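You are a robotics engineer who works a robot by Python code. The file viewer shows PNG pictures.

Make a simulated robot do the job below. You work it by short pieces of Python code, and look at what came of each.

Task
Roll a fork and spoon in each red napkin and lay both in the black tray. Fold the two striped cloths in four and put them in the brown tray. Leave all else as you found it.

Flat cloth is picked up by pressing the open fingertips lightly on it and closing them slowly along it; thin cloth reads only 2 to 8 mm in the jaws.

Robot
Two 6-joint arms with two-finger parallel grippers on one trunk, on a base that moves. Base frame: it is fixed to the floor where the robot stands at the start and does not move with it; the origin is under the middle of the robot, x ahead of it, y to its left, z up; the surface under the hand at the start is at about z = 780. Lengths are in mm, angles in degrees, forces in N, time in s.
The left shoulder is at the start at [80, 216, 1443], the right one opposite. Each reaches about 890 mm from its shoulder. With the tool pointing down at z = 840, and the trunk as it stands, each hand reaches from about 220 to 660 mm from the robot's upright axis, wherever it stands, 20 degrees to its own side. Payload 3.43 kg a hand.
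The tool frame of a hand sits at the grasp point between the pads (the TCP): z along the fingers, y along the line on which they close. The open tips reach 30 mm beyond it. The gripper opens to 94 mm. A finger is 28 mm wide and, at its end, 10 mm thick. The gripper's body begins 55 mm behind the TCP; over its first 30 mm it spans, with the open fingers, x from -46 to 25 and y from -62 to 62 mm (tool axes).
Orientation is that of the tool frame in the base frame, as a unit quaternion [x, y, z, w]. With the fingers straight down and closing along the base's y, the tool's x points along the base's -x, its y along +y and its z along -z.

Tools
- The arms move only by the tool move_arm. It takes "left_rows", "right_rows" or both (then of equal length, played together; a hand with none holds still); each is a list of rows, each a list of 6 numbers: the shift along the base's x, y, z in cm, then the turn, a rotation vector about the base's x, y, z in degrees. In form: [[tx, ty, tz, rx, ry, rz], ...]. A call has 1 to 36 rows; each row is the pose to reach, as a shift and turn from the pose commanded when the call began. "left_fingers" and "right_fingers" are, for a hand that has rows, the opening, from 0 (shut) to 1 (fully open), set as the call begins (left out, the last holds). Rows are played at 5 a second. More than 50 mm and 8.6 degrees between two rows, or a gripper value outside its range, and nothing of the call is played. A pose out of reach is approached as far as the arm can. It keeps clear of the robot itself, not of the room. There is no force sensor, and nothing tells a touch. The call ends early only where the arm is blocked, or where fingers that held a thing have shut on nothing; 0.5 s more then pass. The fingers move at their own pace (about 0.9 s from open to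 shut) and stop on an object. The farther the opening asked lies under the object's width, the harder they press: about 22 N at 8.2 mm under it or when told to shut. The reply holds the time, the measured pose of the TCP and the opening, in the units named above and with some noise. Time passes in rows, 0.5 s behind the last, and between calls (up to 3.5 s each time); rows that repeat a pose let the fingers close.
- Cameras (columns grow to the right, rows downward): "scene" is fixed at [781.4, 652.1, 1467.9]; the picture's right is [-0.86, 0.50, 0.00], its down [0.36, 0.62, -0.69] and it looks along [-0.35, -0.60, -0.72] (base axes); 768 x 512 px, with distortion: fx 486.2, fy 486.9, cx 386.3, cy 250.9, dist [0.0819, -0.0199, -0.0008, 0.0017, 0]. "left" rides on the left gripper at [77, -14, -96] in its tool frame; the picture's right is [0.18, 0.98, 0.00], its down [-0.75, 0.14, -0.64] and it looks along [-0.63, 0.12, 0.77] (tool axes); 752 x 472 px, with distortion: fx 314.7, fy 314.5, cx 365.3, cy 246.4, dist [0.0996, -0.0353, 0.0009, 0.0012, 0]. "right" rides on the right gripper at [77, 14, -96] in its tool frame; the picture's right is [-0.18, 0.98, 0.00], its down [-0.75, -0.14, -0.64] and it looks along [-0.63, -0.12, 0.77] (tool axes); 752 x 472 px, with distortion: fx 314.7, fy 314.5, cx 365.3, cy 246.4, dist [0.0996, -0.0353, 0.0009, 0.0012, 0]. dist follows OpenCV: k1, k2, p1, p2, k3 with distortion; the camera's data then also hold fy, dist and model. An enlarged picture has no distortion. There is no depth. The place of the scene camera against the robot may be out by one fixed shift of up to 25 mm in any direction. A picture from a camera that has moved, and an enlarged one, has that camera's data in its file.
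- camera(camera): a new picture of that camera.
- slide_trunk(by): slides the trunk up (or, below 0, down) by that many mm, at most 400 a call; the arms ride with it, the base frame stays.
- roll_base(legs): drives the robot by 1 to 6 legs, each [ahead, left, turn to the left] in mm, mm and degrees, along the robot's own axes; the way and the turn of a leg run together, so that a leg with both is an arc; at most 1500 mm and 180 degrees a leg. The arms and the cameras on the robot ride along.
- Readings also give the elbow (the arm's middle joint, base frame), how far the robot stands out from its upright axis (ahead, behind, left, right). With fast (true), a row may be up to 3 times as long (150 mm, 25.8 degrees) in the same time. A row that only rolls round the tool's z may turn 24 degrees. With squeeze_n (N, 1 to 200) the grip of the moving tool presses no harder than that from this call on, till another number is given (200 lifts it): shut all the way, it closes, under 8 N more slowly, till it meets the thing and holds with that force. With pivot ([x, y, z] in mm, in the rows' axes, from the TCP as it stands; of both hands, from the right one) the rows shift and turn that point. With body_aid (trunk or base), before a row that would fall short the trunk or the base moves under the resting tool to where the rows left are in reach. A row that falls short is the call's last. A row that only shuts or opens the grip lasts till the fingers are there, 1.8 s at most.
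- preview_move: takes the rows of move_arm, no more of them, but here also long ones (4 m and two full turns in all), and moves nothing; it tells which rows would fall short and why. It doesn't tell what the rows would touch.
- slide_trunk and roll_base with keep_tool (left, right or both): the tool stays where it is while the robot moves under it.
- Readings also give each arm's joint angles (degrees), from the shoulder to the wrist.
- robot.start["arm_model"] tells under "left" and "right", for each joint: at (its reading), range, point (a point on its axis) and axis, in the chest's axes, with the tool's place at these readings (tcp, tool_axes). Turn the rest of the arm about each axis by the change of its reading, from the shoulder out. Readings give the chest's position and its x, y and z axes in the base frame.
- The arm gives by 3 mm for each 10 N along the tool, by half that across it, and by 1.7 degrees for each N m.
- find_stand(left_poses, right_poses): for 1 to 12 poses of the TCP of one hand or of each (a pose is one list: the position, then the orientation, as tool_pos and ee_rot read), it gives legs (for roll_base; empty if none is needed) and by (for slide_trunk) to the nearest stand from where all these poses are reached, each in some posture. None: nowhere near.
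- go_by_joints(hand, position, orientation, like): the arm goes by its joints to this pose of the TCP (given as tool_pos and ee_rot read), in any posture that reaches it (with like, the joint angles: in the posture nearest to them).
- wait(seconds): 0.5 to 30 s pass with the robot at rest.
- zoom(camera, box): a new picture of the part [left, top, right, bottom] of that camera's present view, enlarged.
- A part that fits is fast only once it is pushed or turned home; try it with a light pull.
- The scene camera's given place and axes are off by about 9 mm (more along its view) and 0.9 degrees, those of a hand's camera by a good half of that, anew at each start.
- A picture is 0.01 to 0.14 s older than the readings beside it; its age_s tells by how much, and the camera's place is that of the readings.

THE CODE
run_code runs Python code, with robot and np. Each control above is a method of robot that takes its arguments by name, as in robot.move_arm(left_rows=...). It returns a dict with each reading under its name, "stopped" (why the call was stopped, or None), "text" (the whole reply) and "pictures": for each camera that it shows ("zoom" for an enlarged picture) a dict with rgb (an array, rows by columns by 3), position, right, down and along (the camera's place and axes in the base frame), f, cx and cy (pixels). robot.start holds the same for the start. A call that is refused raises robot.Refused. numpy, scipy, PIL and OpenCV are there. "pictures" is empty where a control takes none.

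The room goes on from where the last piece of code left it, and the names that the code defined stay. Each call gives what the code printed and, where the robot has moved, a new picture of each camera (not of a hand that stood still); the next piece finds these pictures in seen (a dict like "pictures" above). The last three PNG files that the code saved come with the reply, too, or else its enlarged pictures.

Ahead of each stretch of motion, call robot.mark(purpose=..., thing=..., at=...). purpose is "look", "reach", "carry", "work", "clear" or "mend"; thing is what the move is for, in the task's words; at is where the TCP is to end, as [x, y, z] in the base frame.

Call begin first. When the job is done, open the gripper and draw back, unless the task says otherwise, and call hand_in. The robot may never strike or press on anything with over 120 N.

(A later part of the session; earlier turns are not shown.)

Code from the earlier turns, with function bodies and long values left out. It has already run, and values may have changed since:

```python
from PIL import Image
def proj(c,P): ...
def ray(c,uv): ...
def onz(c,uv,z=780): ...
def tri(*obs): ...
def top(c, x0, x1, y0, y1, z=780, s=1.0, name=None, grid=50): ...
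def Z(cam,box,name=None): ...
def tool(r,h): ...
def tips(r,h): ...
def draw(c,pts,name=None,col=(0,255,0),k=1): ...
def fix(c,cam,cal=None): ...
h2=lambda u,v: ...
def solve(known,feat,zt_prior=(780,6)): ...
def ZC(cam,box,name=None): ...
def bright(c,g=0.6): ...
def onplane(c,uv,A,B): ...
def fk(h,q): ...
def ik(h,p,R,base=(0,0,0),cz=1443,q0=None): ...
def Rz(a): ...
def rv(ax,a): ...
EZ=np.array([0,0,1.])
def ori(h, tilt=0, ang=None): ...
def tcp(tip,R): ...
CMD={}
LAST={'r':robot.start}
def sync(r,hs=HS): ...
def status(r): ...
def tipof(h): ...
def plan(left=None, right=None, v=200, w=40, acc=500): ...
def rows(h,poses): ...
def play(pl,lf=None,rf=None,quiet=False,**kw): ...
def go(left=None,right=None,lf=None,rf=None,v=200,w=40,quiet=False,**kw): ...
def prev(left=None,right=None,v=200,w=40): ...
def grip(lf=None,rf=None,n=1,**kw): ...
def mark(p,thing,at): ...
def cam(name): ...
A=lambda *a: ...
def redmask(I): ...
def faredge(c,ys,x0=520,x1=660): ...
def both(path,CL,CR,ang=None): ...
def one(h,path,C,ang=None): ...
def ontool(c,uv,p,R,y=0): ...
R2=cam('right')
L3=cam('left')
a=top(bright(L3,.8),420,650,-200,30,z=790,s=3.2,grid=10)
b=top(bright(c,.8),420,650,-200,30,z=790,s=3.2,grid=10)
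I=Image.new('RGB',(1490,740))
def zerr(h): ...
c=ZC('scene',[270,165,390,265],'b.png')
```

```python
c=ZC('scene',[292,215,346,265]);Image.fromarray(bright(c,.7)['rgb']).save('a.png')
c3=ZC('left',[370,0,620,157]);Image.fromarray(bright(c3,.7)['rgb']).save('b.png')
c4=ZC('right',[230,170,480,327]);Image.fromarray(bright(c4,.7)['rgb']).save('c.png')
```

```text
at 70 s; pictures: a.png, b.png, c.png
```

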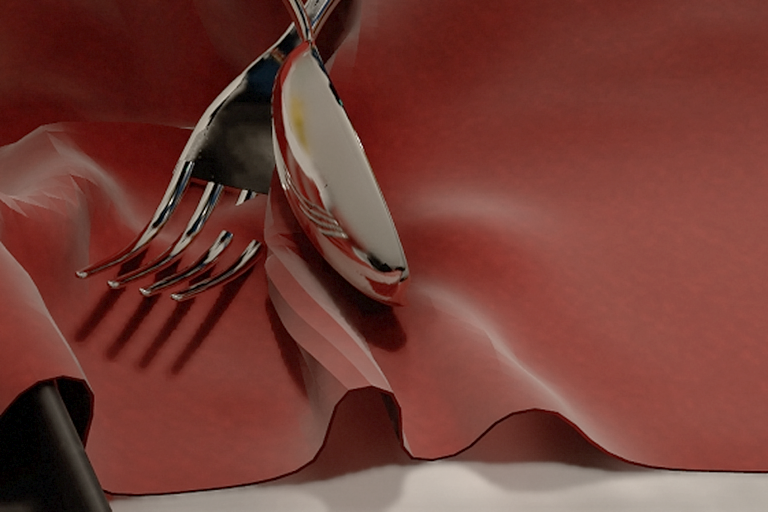

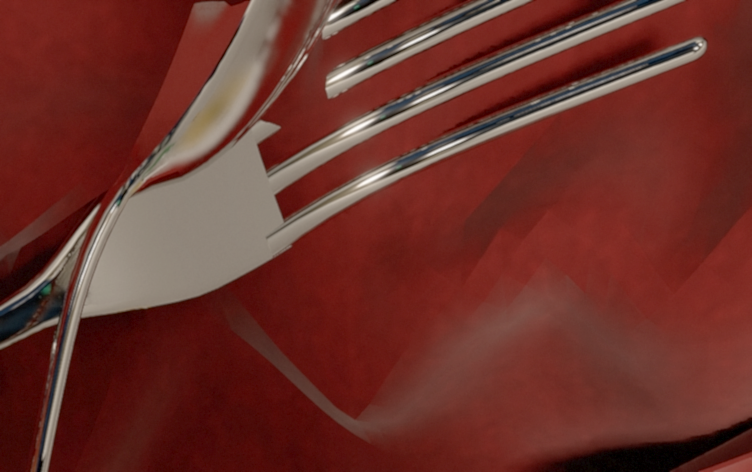

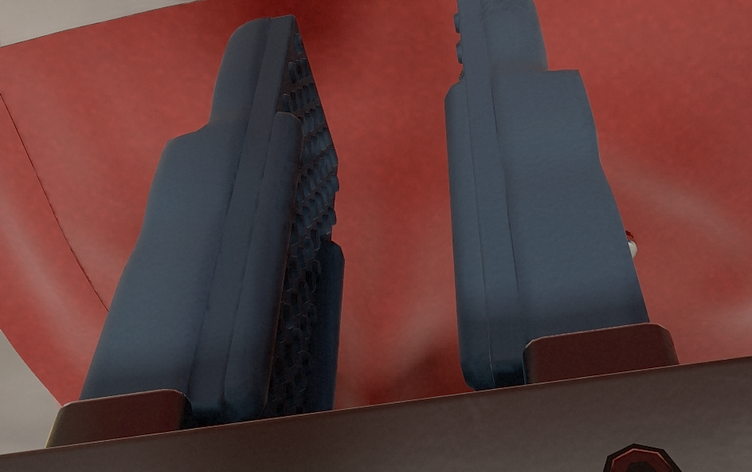

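```python
mark('mend','spoon on the first red napkin',[548,-95,880])
go(left=[(A(548,-100,850),None)],v=45)
c=ZC('scene',[270,165,390,275]);Image.fromarray(bright(c,.8)['rgb']).save('a.png')
```

```text
t=71.5 stop=None base=[4.0, -107.0, -0.2] cz=1379
 left tip=[ 548.1 -100.4  850. ] gap=2.4 err=[ 0.1 -0.5  0. ] 0.2deg q=[ -24   26    0   74    0 -100  -62]
 right tip=[ 490.  -257.4  846.9] gap=22.8 err=[ 0.2 -0.5 -0.3] 0.1deg q=[ -10   10    0   96    0 -106  -68]
at 72 s; pictures: scene, left, a.png
```

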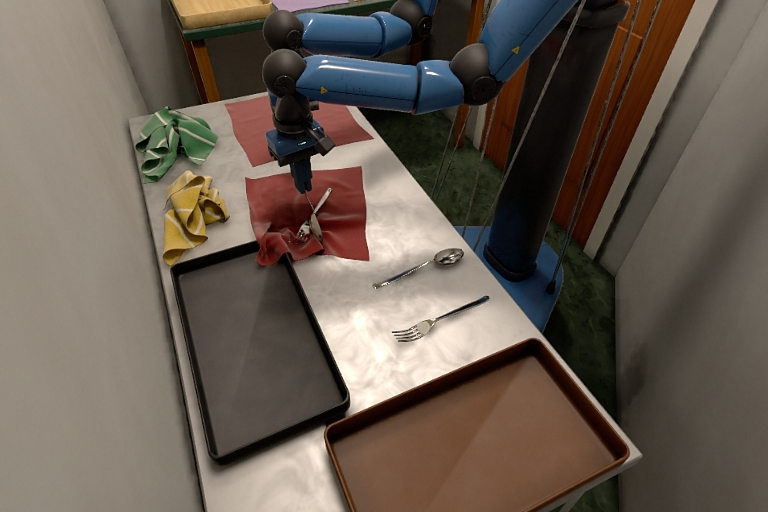

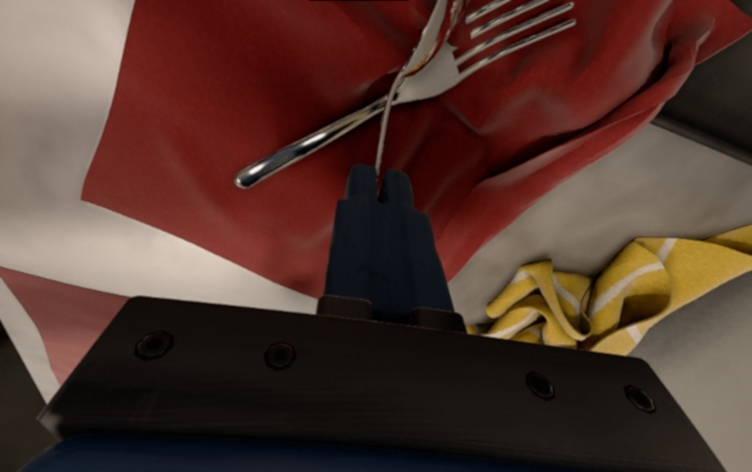

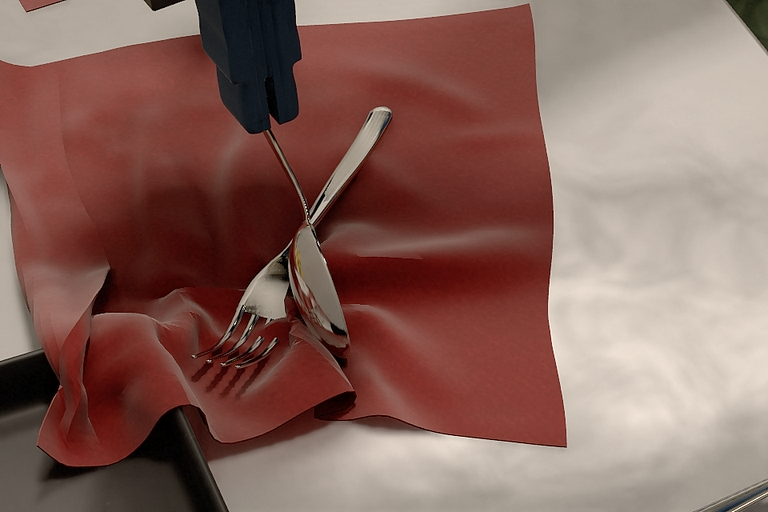

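```python
p,R=CMD['left'];print(ontool(c,[(265,131),(308,225),(322,285),(349,348)],p,R))
Pb=ontool(c,[(322,285)],p,R)[0][0];Pg=tipof('left')+[0,0,6]
ax=(Pb-Pg)/np.linalg.norm(Pb-Pg);print(ax)
def about(h,P,ax,a,shift=(0,0,0)):
    Q=rv(ax,a);return (P+Q.apply(tipof(h)-P)+shift,Q*CMD[h][1])
W=[about('left',Pg,ax,-25,(4,0,-4)),about('left',Pg,ax,-55,(10,0,-4))]
for t,R_ in W: print(np.round(t),np.round(R_.apply([0,0,1]),2),np.round(t-R_.apply([0,0,235])))
prev(left=W,v=60)
```

```text
(array([[547.8, -97.1, 840.3],
       [545.5, -64.2, 811.2],
       [545. , -57.5, 781.2],
       [543.6, -36.9, 759.6]]), array([[  2.9,   0. ,  39.7],
       [ 35.9,   0. ,  68.8],
       [ 42.6,   0. ,  98.8],
       [ 63.2,   0. , 120.4]]))
[-0.03485007  0.49370932 -0.86892841]
[ 553. -100.  846.] [ 0.21  0.05 -0.98] [ 505. -113. 1076.]
[560. -99. 847.] [ 0.39  0.21 -0.9 ] [ 468. -148. 1057.]
10 rows: every row is in reach
at 72 s; pictures: scene
```

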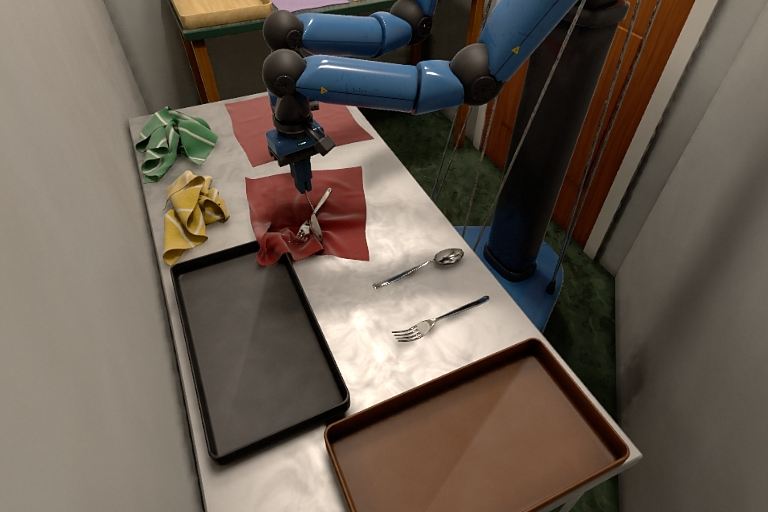

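```python
L4=cam('left')
print('neck',tri((c,(308,225)),(L4,(403,72))))
def atdist(c,uv,P,d):
    r_=ray(c,uv)[0];o=c['position']-P;b=o@r_;D=b*b-(o@o-d*d)
    return [np.round(c['position']+r_*(-b+s*np.sqrt(max(D,0))),1) for s in(-1,1)]
print('neck',atdist(c,(308,225),Pg,47),'tip',atdist(c,(349,348),Pg,112))
print('tines',tri((c,(193,356)),(L4,(574,21))),tri((c,(208,362)),(L4,(572,5))),'fork end',tri((c,(383,108)),(L4,(237,183))))
c2=ZC('scene',[292,215,346,262]);Image.fromarray(bright(c2,.7)['rgb']).save('a.png')
c3=ZC('left',[370,0,560,119]);Image.fromarray(bright(c3,.7)['rgb']).save('b.png')
```

```text
neck (array([548.4, -56.8, 818.3]), [np.float64(0.4), np.float64(0.4)])
neck [array([546.6, -60.9, 814.2]), array([546.6, -60.9, 814.2])] tip [array([549.9, -19.4, 777.8]), array([549.9, -19.4, 777.8])]
tines (array([615.4, -25.4, 799.7]), [np.float64(0.0), np.float64(0.0)]) (array([611.3, -20.7, 798.5]), [np.float64(0.4), np.float64(0.4)]) fork end (array([ 472.2, -148.5,  787.3]), [np.float64(0.2), np.float64(0.2)])
at 72 s; pictures: a.png, b.png
```

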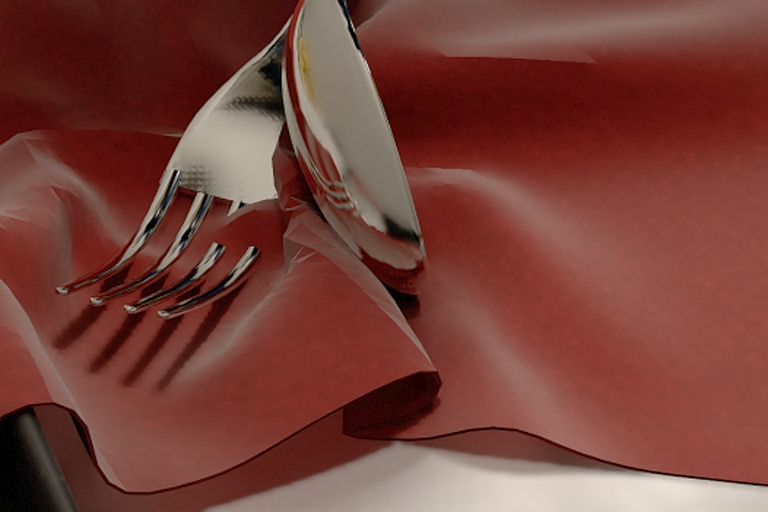

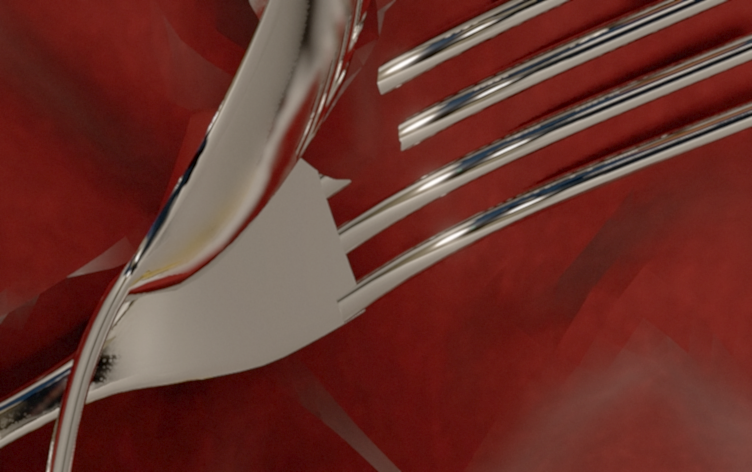

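```python
mark('mend','spoon on the first red napkin',[548,-85,915])
go(left=[(A(548,-88,886),ori('left',12,4))],v=45)
c=ZC('scene',[270,160,390,275]);Image.fromarray(bright(c,.8)['rgb']).save('a.png')
```

```text
t=73.5 stop=None base=[4.0, -107.0, -0.2] cz=1379
 left tip=[548.3 -88.1 885.8] gap=2.5 err=[ 0.4 -0.3 -0.1] 0.4deg q=[-25  19   0  90  -6 -99 -62]
 right tip=[ 490.  -257.4  846.9] gap=22.8 err=[ 0.2 -0.5 -0.3] 0.1deg q=[ -10   10    0   96    0 -106  -68]
at 74 s; pictures: scene, left, a.png
```

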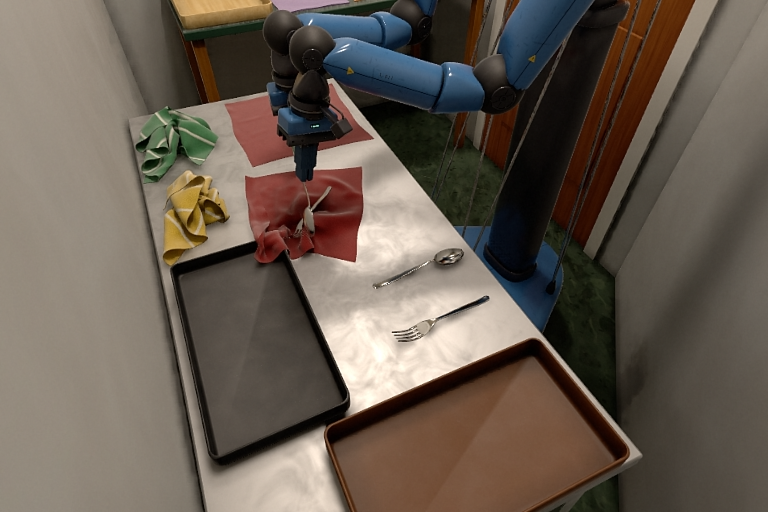

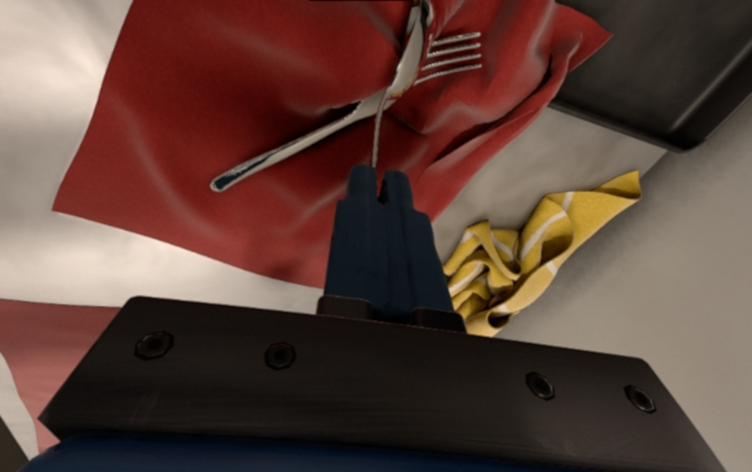

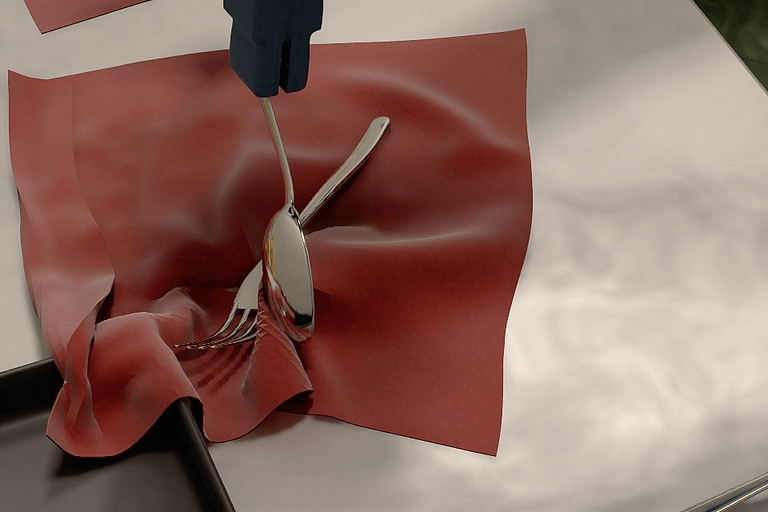

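```python
c3=ZC('left',[330,0,510,113]);Image.fromarray(bright(c3,.6)['rgb']).save('b.png')
c2=ZC('scene',[285,203,339,257]);Image.fromarray(bright(c2,.7)['rgb']).save('a.png')
L4=cam('left');Pg=tipof('left')+[0,0,5]
print('neck',tri((c,(291,205)),(L4,(386,97))),'tip',tri((c,(303,341)),(L4,(418,3))))
```

```text
neck (array([555.6, -58. , 839.6]), [np.float64(0.7), np.float64(0.7)]) tip (array([572.2, -21.4, 796.3]), [np.float64(2.0), np.float64(2.0)])
at 74 s; pictures: b.png, a.png
```

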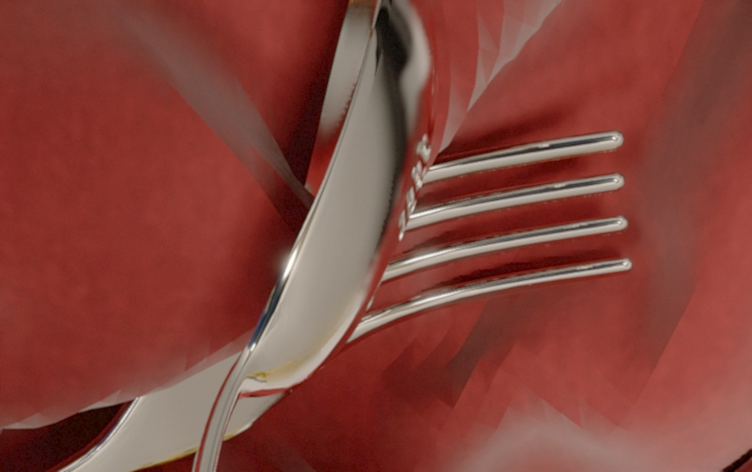

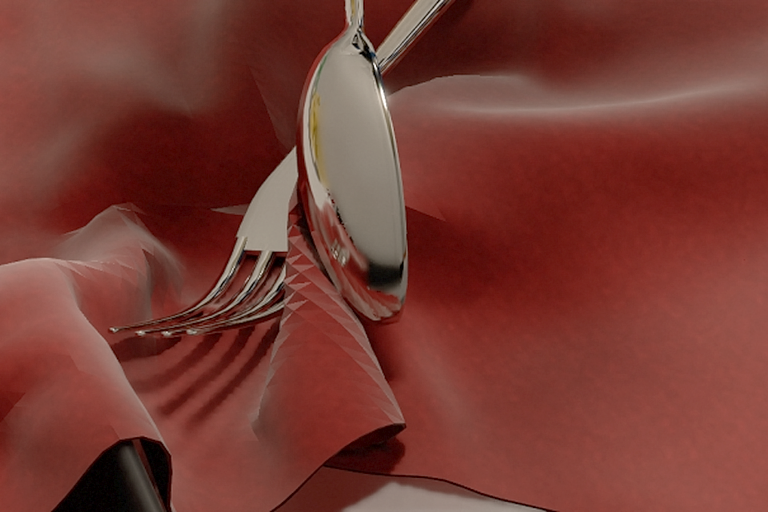

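```python
mark('mend','spoon on the first red napkin',[480,-85,890])
Pb=A(563,-42,818);ax=Rz(4).apply([0,1,0])
W=[about('left',Pb,ax,-28,(3,0,3)),about('left',Pb,ax,-58,(6,0,14)),about('left',Pb,ax,-62,(8,0,32))]
prev(left=W,v=70)
go(left=W,v=70)
c=ZC('scene',[270,160,390,275]);Image.fromarray(bright(c,.8)['rgb']).save('a.png')
```

```text
11 rows: every row is in reach
t=76.1 stop=None base=[4.0, -107.0, -0.2] cz=1379
 left tip=[505.9 -91.4 865.7] gap=3.1 err=[ 0.2  0.1 -0. ] 0.2deg q=[-47  -8   0  90 -76 -50  -2]
 right tip=[ 489.9 -257.4  846.9] gap=22.8 err=[ 0.1 -0.5 -0.3] 0.1deg q=[ -10   10    0   96    0 -106  -68]
at 76 s; pictures: scene, left, a.png
```

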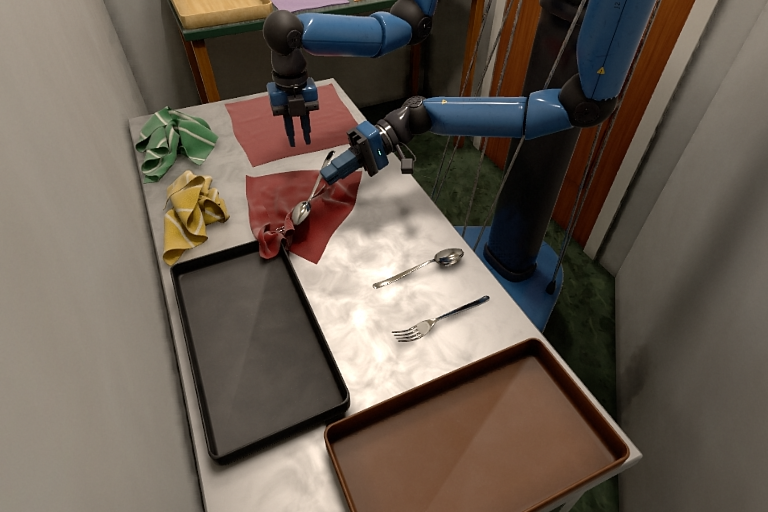

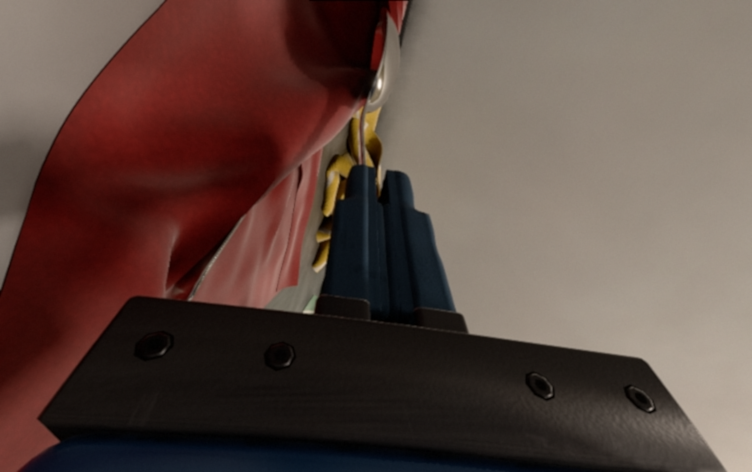

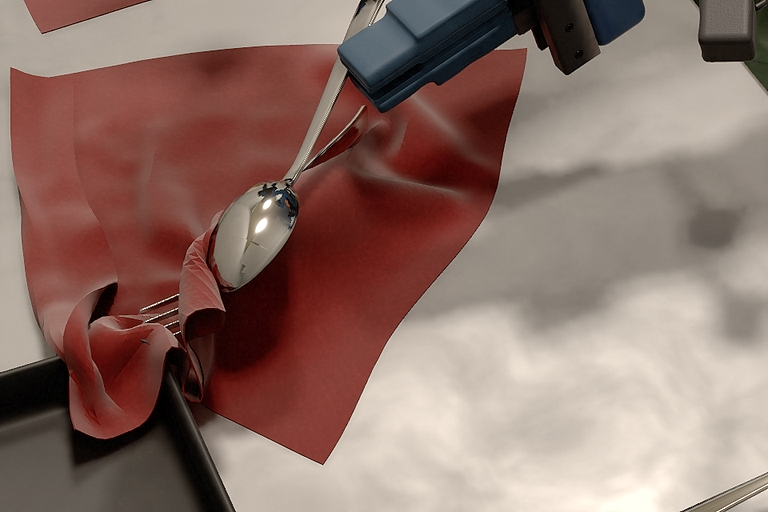

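```python
R4=cam('right');Image.fromarray(bright(R4,.7)['rgb']).save('a.png')
c2=ZC('scene',[262,175,352,262]);Image.fromarray(bright(c2,.7)['rgb']).save('b.png')
c3=ZC('left',[130,0,450,310]);Image.fromarray(bright(c3,.6)['rgb']).save('c.png')
```

```text
at 76 s; pictures: a.png, b.png, c.png
```

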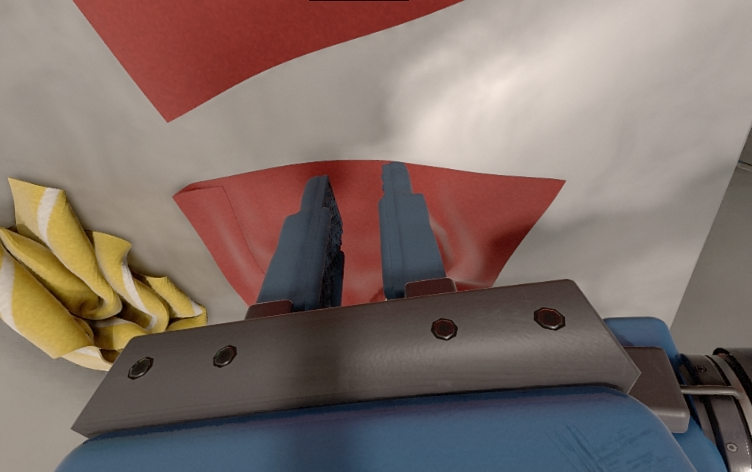

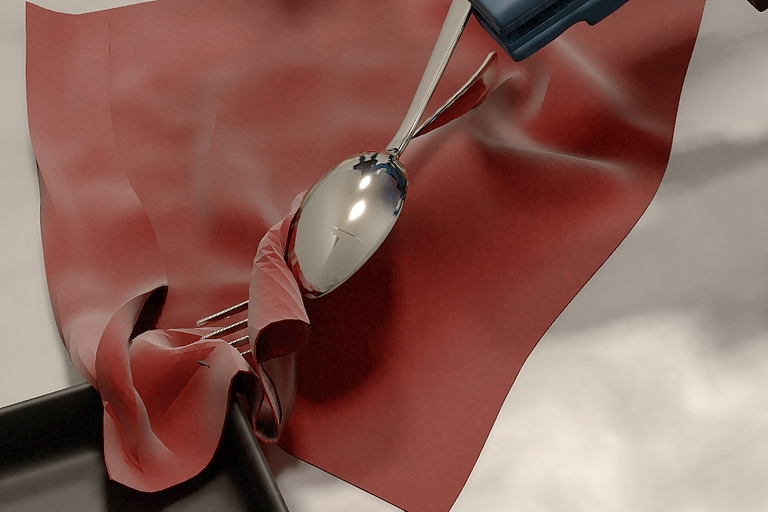

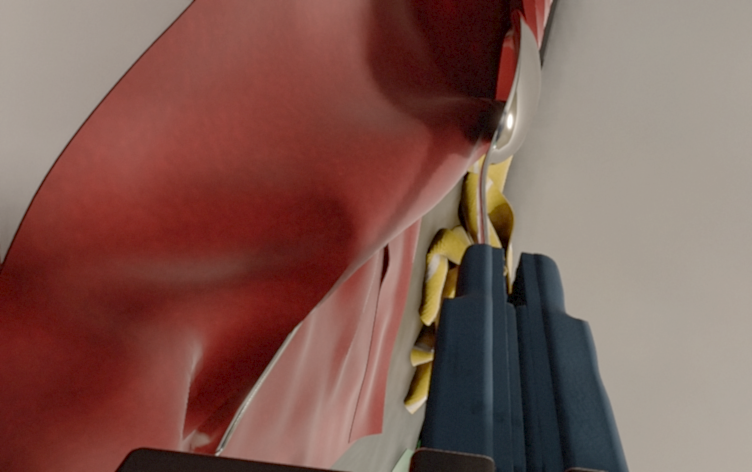

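```python
L4=cam('left')
print('neck',tri((c2,(392,152)),(c3,(487,160))),'tip',tri((c2,(310,296)),(c3,(520,20))),'fork end',tri((c2,(492,55)),(c3,(220,452))))
Pb=A(575,-45,835)
W=[about('left',Pb,EZ,-38,(-12,2,-4)),about('left',Pb,EZ,-75,(-28,5,-14))]
for t,R_ in W: print(np.round(t),np.round(R_.apply([0,0,1]),2),np.round(t-R_.apply([0,0,235])),ik('left',tcp(t,R_),R_,(0,-110,0),1379,LAST['r']['left_joint angles']))
prev(left=W,v=100)
```

```text
neck (array([551.6, -68.2, 843.5]), [np.float64(0.0), np.float64(0.0)]) tip (array([599. , -28.4, 833.9]), [np.float64(1.3), np.float64(1.3)]) fork end (array([ 476.8, -161.1,  791.3]), [np.float64(0.0), np.float64(0.0)])
[480. -37. 862.] [ 0.8  -0.54 -0.28] [292.  89. 927.] (array([  -4.4196581 ,  -20.20278005,    0.        ,   98.6686941 ,
       -102.27757111,   29.04832013,    5.08171195]), 4.662059633128609e-08)
[484.  15. 852.] [ 0.31 -0.91 -0.28] [411. 228. 917.] (array([  20.35210258,    2.03023633,    0.        ,   76.05452854,
       -105.94718195,   88.00943091,  -11.81178401]), 3.7279975753770757e-06)
12 rows: left hand would fall short: row 5, 6, 7, 8, 9, 10, 11, 12 (row 5: the arm can't take that pose from this posture; short by 12.0 mm and 6.0 degrees; another posture of the arm reaches the last pose; with body_aid the robot looks for a place from which the rows are in reach)
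at 76 s; pictures: scene
```

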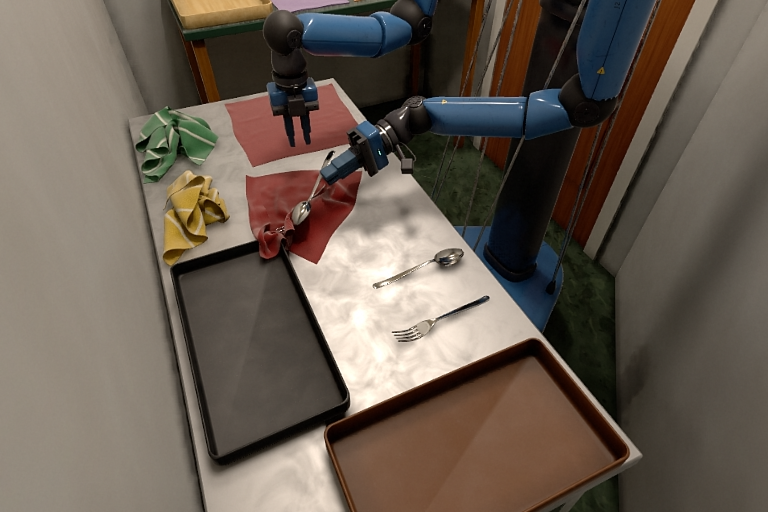

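```python
def jpath(h,pl,step=1):
    r=LAST['r'];q=np.array(r[h+'_joint angles'],float);cp=r['chest position'];ax_=np.array(r['chest axes'])[0];b=(cp[0],cp[1],np.degrees(np.arctan2(ax_[1],ax_[0])))
    for p,R in pl[h][::step]+[pl[h][-1]]:
        q,e=ik(h,p,R,b,cp[2],q);print(h,np.round(p),np.round(q).astype(int),round(e,1))
Pb=A(580,-52,836);p,R=CMD['left'];t0=tipof('left');d0=A(599,-28,834)-t0;d0/=np.linalg.norm(d0)
def swing(Q,Pn): return (Pn+Q.apply(t0-Pb),Q*R)
Q1=Rz(-25)*rv(Rz(4).apply([0,1,0]),24);Q2=Rz(-80)*rv(Rz(4).apply([0,1,0]),28)
W=[swing(Q1,A(572,-48,832)),swing(Q2,A(555,-40,818))]
for (t,R_),Q in zip(W,(Q1,Q2)): print(np.round(t),np.round(R_.apply([0,0,1]),2),np.round(Q.apply(d0),2),'spoon tip',np.round(t+Q.apply(d0)*117))
jpath('left',plan(left=W,v=100),3);prev(left=W,v=100)
```

```text
[506. -59. 891.] [ 0.72 -0.27 -0.64] [ 0.78  0.22 -0.59] spoon tip [597. -33. 822.]
[509.   4. 880.] [ 0.17 -0.7  -0.69] [ 0.62 -0.47 -0.63] spoon tip [581. -51. 807.]
left [477. -92. 876.] [-46  -9   0  91 -74 -49  -5] 0.0
left [480. -67. 901.] [-32 -14   0 109 -28 -41 -58] 0.0
left [486. -37. 910.] [ -13  -12    0  113   17  -55 -112] 0.0
left [494.  -4. 908.] [   2   -5    0  107   39  -75 -148] 0.0
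left [503.  23. 902.] [   9    5    0   96   46  -93 -168] 0.0
left [504.  25. 901.] [   9    6    0   95   46  -94 -169] 0.0
14 rows: every row is in reach
at 76 s; pictures: scene
```

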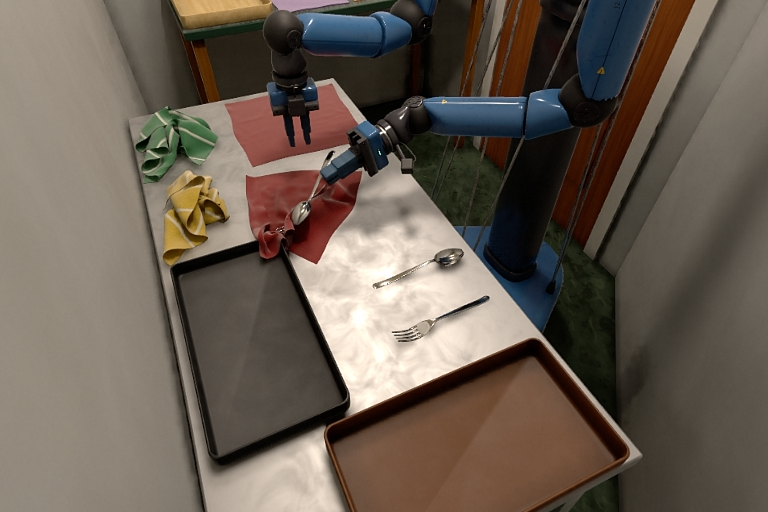

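```python
Q2=Rz(-62)*rv(Rz(4).apply([0,1,0]),26)
W=[swing(Q1,A(565,-46,830)),swing(Q2,A(535,-32,816))]
mark('mend','spoon and fork on the first red napkin',W[-1][0]+[0,20,20])
go(left=W,right=[(A(485,-240,850),ori('right',0,-25)),(A(475,-185,850),ori('right',0,-42))],v=100)
c=ZC('scene',[265,160,400,275]);Image.fromarray(bright(c,.8)['rgb']).save('a.png')
```

```text
t=79.0 stop=None base=[4.0, -107.0, -0.2] cz=1379
 left tip=[476.2  -2.5 877.2] gap=2.4 err=[-0.1  0.2  0.7] 0.2deg q=[   8   -8    0  108   43  -80 -156]
 right tip=[ 475.3 -185.4  849.6] gap=22.8 err=[ 0.3 -0.3 -0.4] 0.2deg q=[ -20   11    0   96    0 -106  -28]
at 79 s; pictures: scene, right, left, a.png
```

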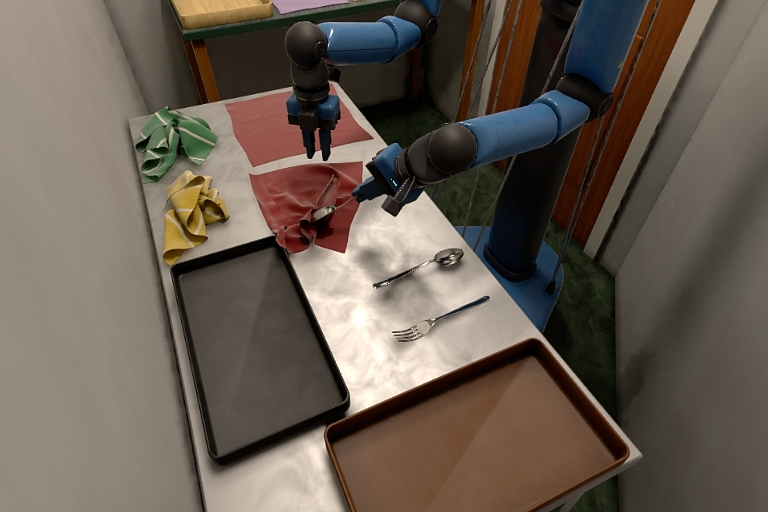

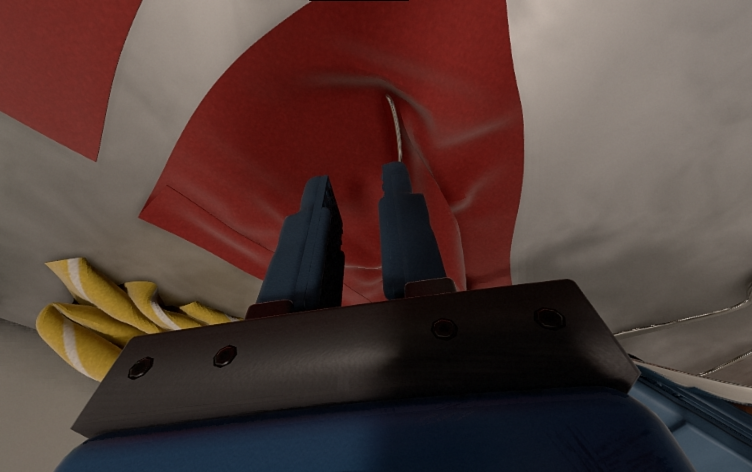

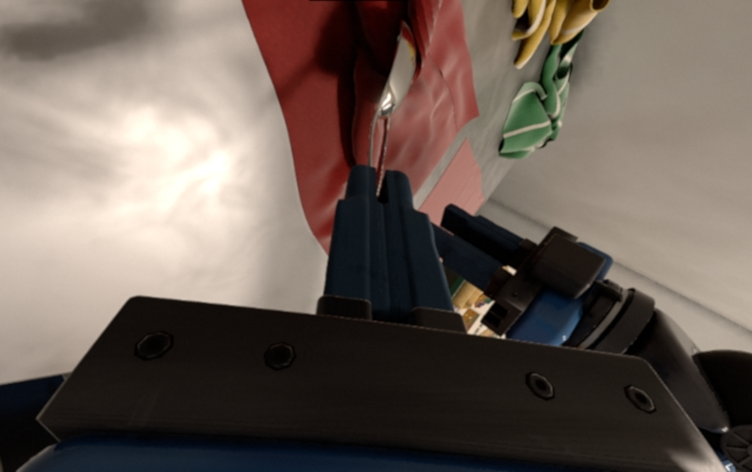

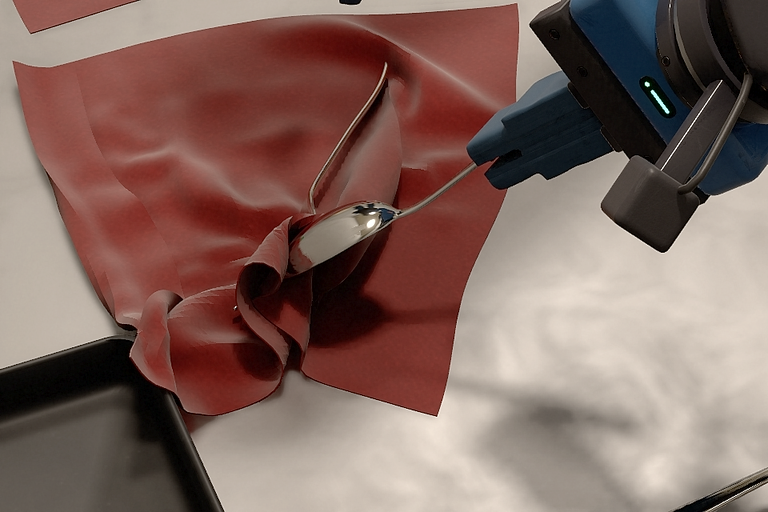

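```python
c4=ZC('right',[320,70,480,190]);Image.fromarray(bright(c4,.7)['rgb']).save('a.png')
c2=ZC('scene',[300,165,360,235]);Image.fromarray(bright(c2,.7)['rgb']).save('b.png')
R4=cam('right')
print(tri((c,(386,64)),(R4,(388,95))))
def curve3(c1,pts1,c2,pts2):
    # points of view 1 matched to the polyline of view 2
    pts2=np.array(pts2,float);s=np.linspace(0,len(pts2)-1,80);q=np.c_[np.interp(s,range(len(pts2)),pts2[:,0]),np.interp(s,range(len(pts2)),pts2[:,1])]
    for uv in pts1:
        res=[tri((c1,uv),(c2,tuple(x))) for x in q];b=min(res,key=lambda x:x[1][0]);print(uv,b)
curve3(R4,[(394,112),(399,135),(400,158)],c,[(386,64),(383,84),(365,110),(345,138),(325,170),(311,198)])
```

```text
(array([ 445.6, -189.8,  787.6]), [np.float64(0.5), np.float64(0.5)])
(394, 112) (array([ 451.6, -180.4,  783.3]), [np.float64(0.0), np.float64(0.0)])
(399, 135) (array([ 458.9, -170.7,  787.5]), [np.float64(0.0), np.float64(0.0)])
(400, 158) (array([ 469.1, -161. ,  788.7]), [np.float64(0.0), np.float64(0.0)])
at 79 s; pictures: a.png, b.png
```

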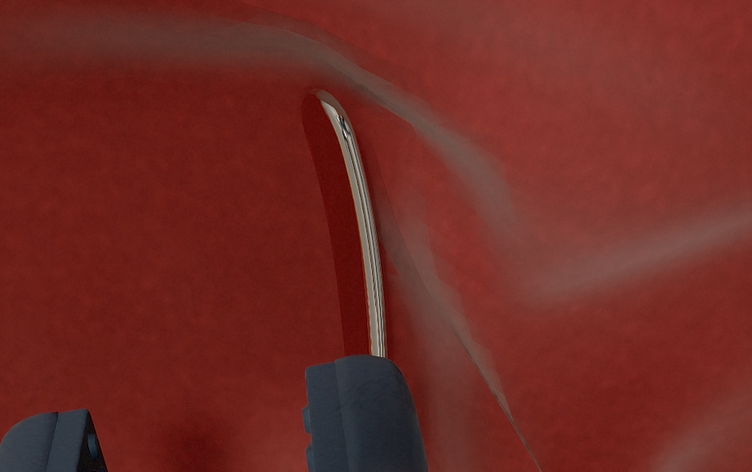

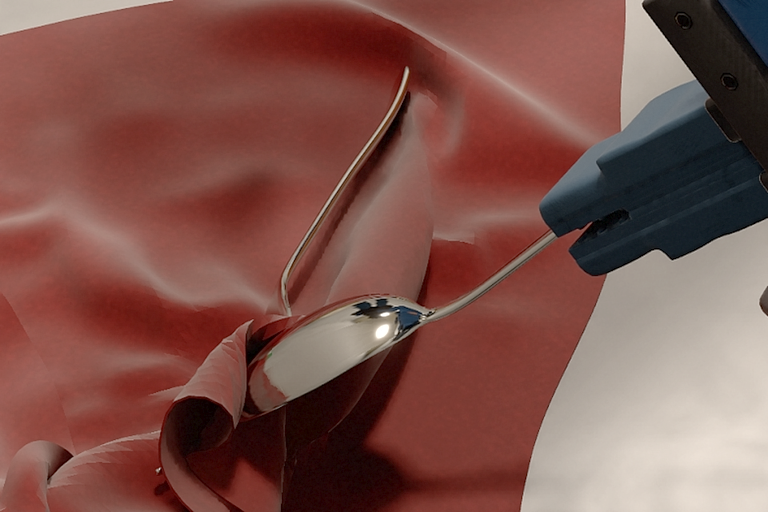

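```python
mark('mend','fork on the first red napkin',[470,-160,815])
G=A(470.5,-160,0);RF=ori('right',0,-39)
go(right=[(G+[1,-1,812],RF),(G+[0,0,784.5],RF)],rf=16,v=[90,45])
c=ZC('scene',[265,160,400,275]);Image.fromarray(bright(c,.8)['rgb']).save('a.png')
```

```text
t=81.2 stop=None base=[4.0, -107.0, -0.2] cz=1379
 left tip=[476.3  -2.5 876.6] gap=2.4 err=[0.  0.2 0.1] 0.2deg q=[   8   -8    0  108   43  -79 -156]
 right tip=[ 470.8 -159.9  784. ] gap=15.8 err=[ 0.3  0.  -0.5] 0.3deg q=[-23  11   0  84   0 -95 -28]
at 81 s; pictures: scene, right, a.png
```

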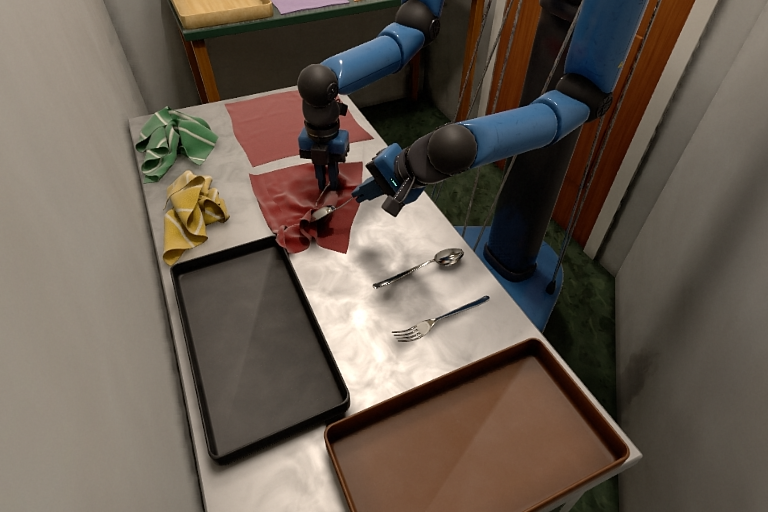

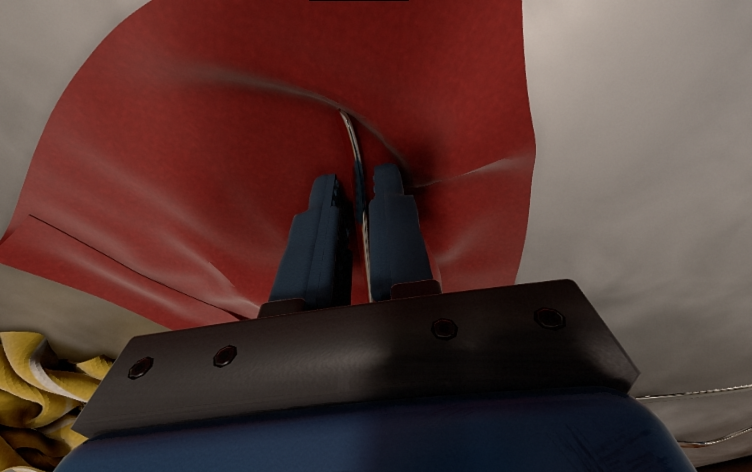

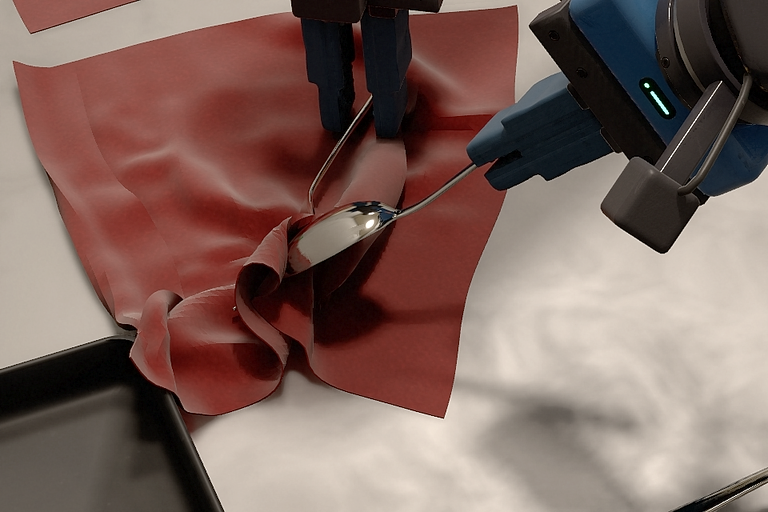

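```python
mark('mend','fork on the first red napkin',[432,-206,832])
grip(rf=0)
D=A(-0.64,-0.77,0)
go(right=[(G+8*D+[0,0,794],None),(G+60*D+[0,0,802],None)],v=35)
c=ZC('scene',[265,150,400,265]);Image.fromarray(bright(c,.8)['rgb']).save('a.png')
```

```text
t=82.0 stop=None base=[4.0, -107.0, -0.2] cz=1379
 left tip=[476.4  -2.4 876.6] gap=2.4 err=[0.1 0.3 0.1] 0.2deg q=[   8   -8    0  108   43  -79 -156]
 right tip=[ 471.1 -159.9  784.8] gap=1.9 err=[0.6 0.  0.3] 0.3deg q=[-23  11   0  84   0 -95 -28]
t=84.7 stop=None base=[4.0, -107.0, -0.2] cz=1379
 left tip=[476.5  -2.6 876.6] gap=2.4 err=[0.2 0.1 0.1] 0.2deg q=[   8   -8    0  108   44  -79 -156]
 right tip=[ 431.9 -206.2  802. ] gap=1.9 err=[-0.2 -0.1 -0. ] 0.2deg q=[ -19    2    0   98    0 -100  -32]
at 85 s; pictures: scene, right, a.png
```

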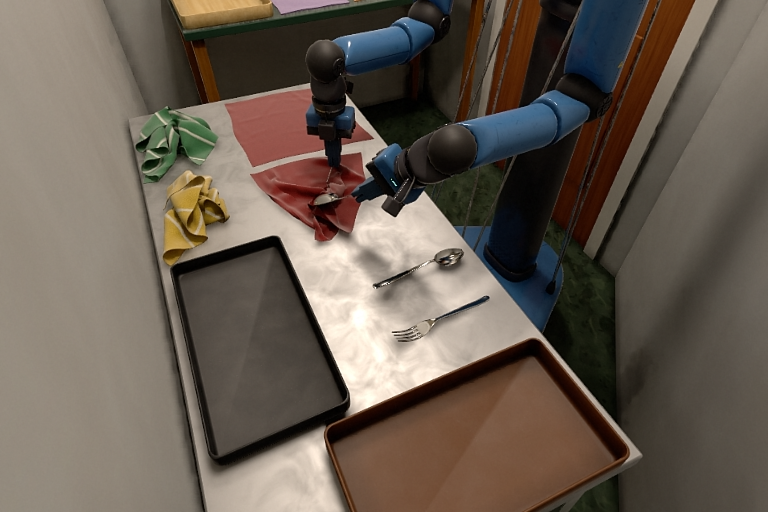

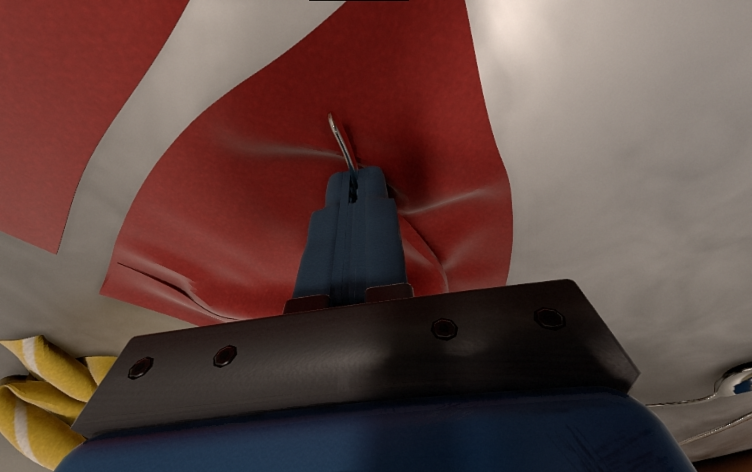

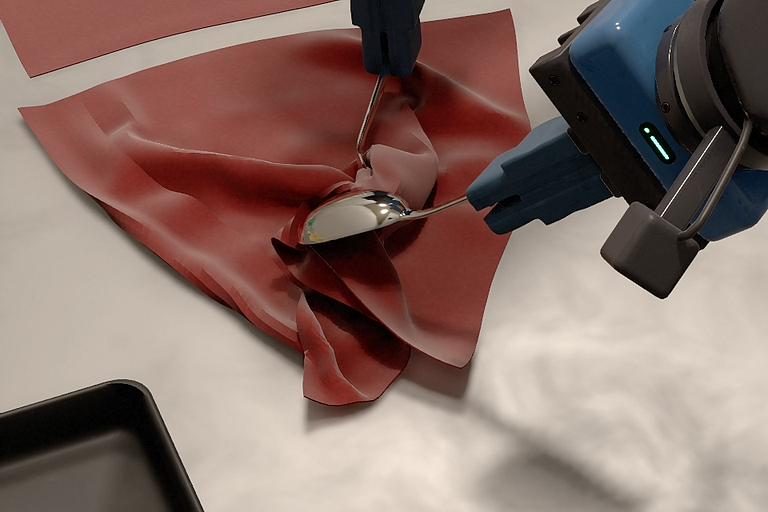

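```python
mark('mend','fork on the first red napkin',[405,-240,835])
go(right=[(G+100*D+[0,0,806],None)],v=30)
c=ZC('scene',[275,145,410,255]);Image.fromarray(bright(c,.8)['rgb']).save('a.png')
c3=ZC('left',[250,0,550,188]);Image.fromarray(bright(c3,.7)['rgb']).save('b.png')
```

```text
STOPPED time_s: 85.7
left_tool_pos: [464.5, 16.5, 896.9]
left_ee_rot: [0.878, 0.252, 0.111, 0.39]
left_finger_gap: 0.0
left_joint angles: [7.5, -7.8, 0.0, 108.0, 43.4, -79.4, -155.6]
left_elbow: [68.0, 104.0, 1015.0]
right_tool_pos: [426.2, -213.8, 833.0]
right_ee_rot: [-0.431, 0.903, 0.001, 0.0]
right_finger_gap: 1.9
right_joint angles: [-17.9, 1.2, 0.0, 99.2, 0.1, -100.4, -33.2]
right_elbow: [122.0, -312.0, 1017.0]
right joints allow a turn about the tool's z of: [200.0, -130.0]
trunk travel left (down, up): [-710.0, 130.0]
robot x, y, heading: [4.0, -107.0, -0.2]
stands out: [500.0, 330.0, 340.0, 350.0]
chest position: [0.1, -109.8, 1378.6]
chest axes: [[1.0, -0.001, -0.0001], [0.001, 1.0, 0.0001], [0.0001, -0.0001, 1.0]]
stopped in row 4 (left hand): the held thing left the tool; the commanded pose is now the measured one
t=85.7 stop=stopped in row 4 (left hand): the held thing left the tool; the commanded pose is now the measured one base=[4.0, -107.0, -0.2] cz=1379
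 left tip=[476.3  -2.4 876.8] gap=0.0 err=[0.  0.3 0.3] 0.2deg q=[   8   -8    0  108   43  -79 -156]
 right tip=[ 426.2 -213.7  803. ] gap=1.9 err=[0. 0. 0.] 0.0deg q=[ -18    1    0   99    0 -100  -33]
Traceback (most recent call last):
  File "code54", line 3, in <module>
    go(right=[(G+100*D+[0,0,806],None)],v=30)
    ~~^^^^^^^^^^^^^^^^^^^^^^^^^^^^^^^^^^^^^^^
  File "code10", line 64, in go
    return play(plan(left,right,v,w),lf,rf,quiet,**kw)
  File "code10", line 58, in play
    print('STOPPED',r['text']);sync(r,list(pl));status(r);raise RuntimeError('stopped')
                                                          ^^^^^^^^^^^^^^^^^^^^^^^^^^^^^
RuntimeError: stopped
at 86 s; pictures: scene, right
```

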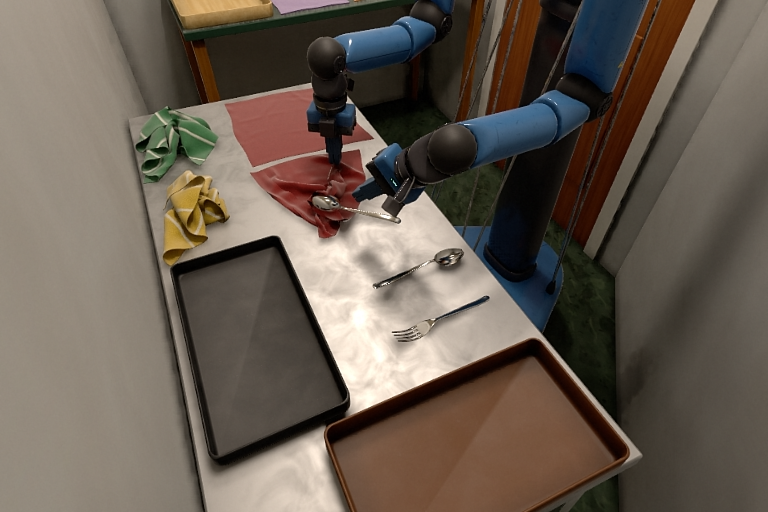

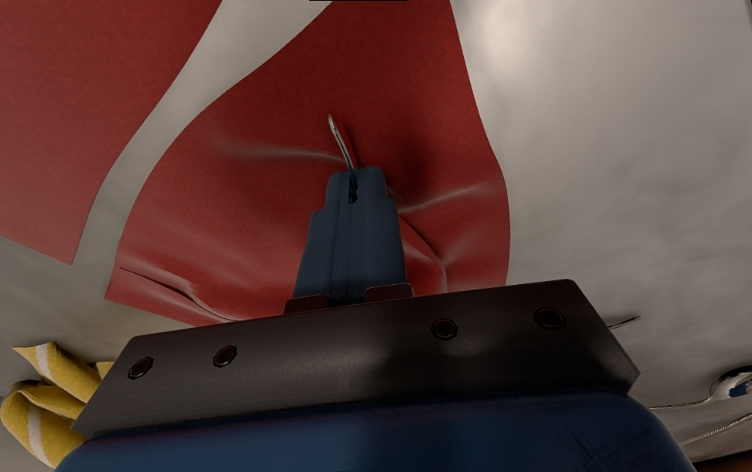

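```python
sync(LAST['r'])
c=ZC('scene',[285,150,410,245]);Image.fromarray(bright(c,.75)['rgb']).save('a.png')
L5=cam('left');Image.fromarray(bright(L5,.7)['rgb']).save('b.png')
top(bright(ZC('scene',[240,135,430,260]),.8),340,640,-300,80,z=786,s=2.5,grid=20,name='c.png')
```

```text
at 86 s; pictures: a.png, b.png, c.png
```

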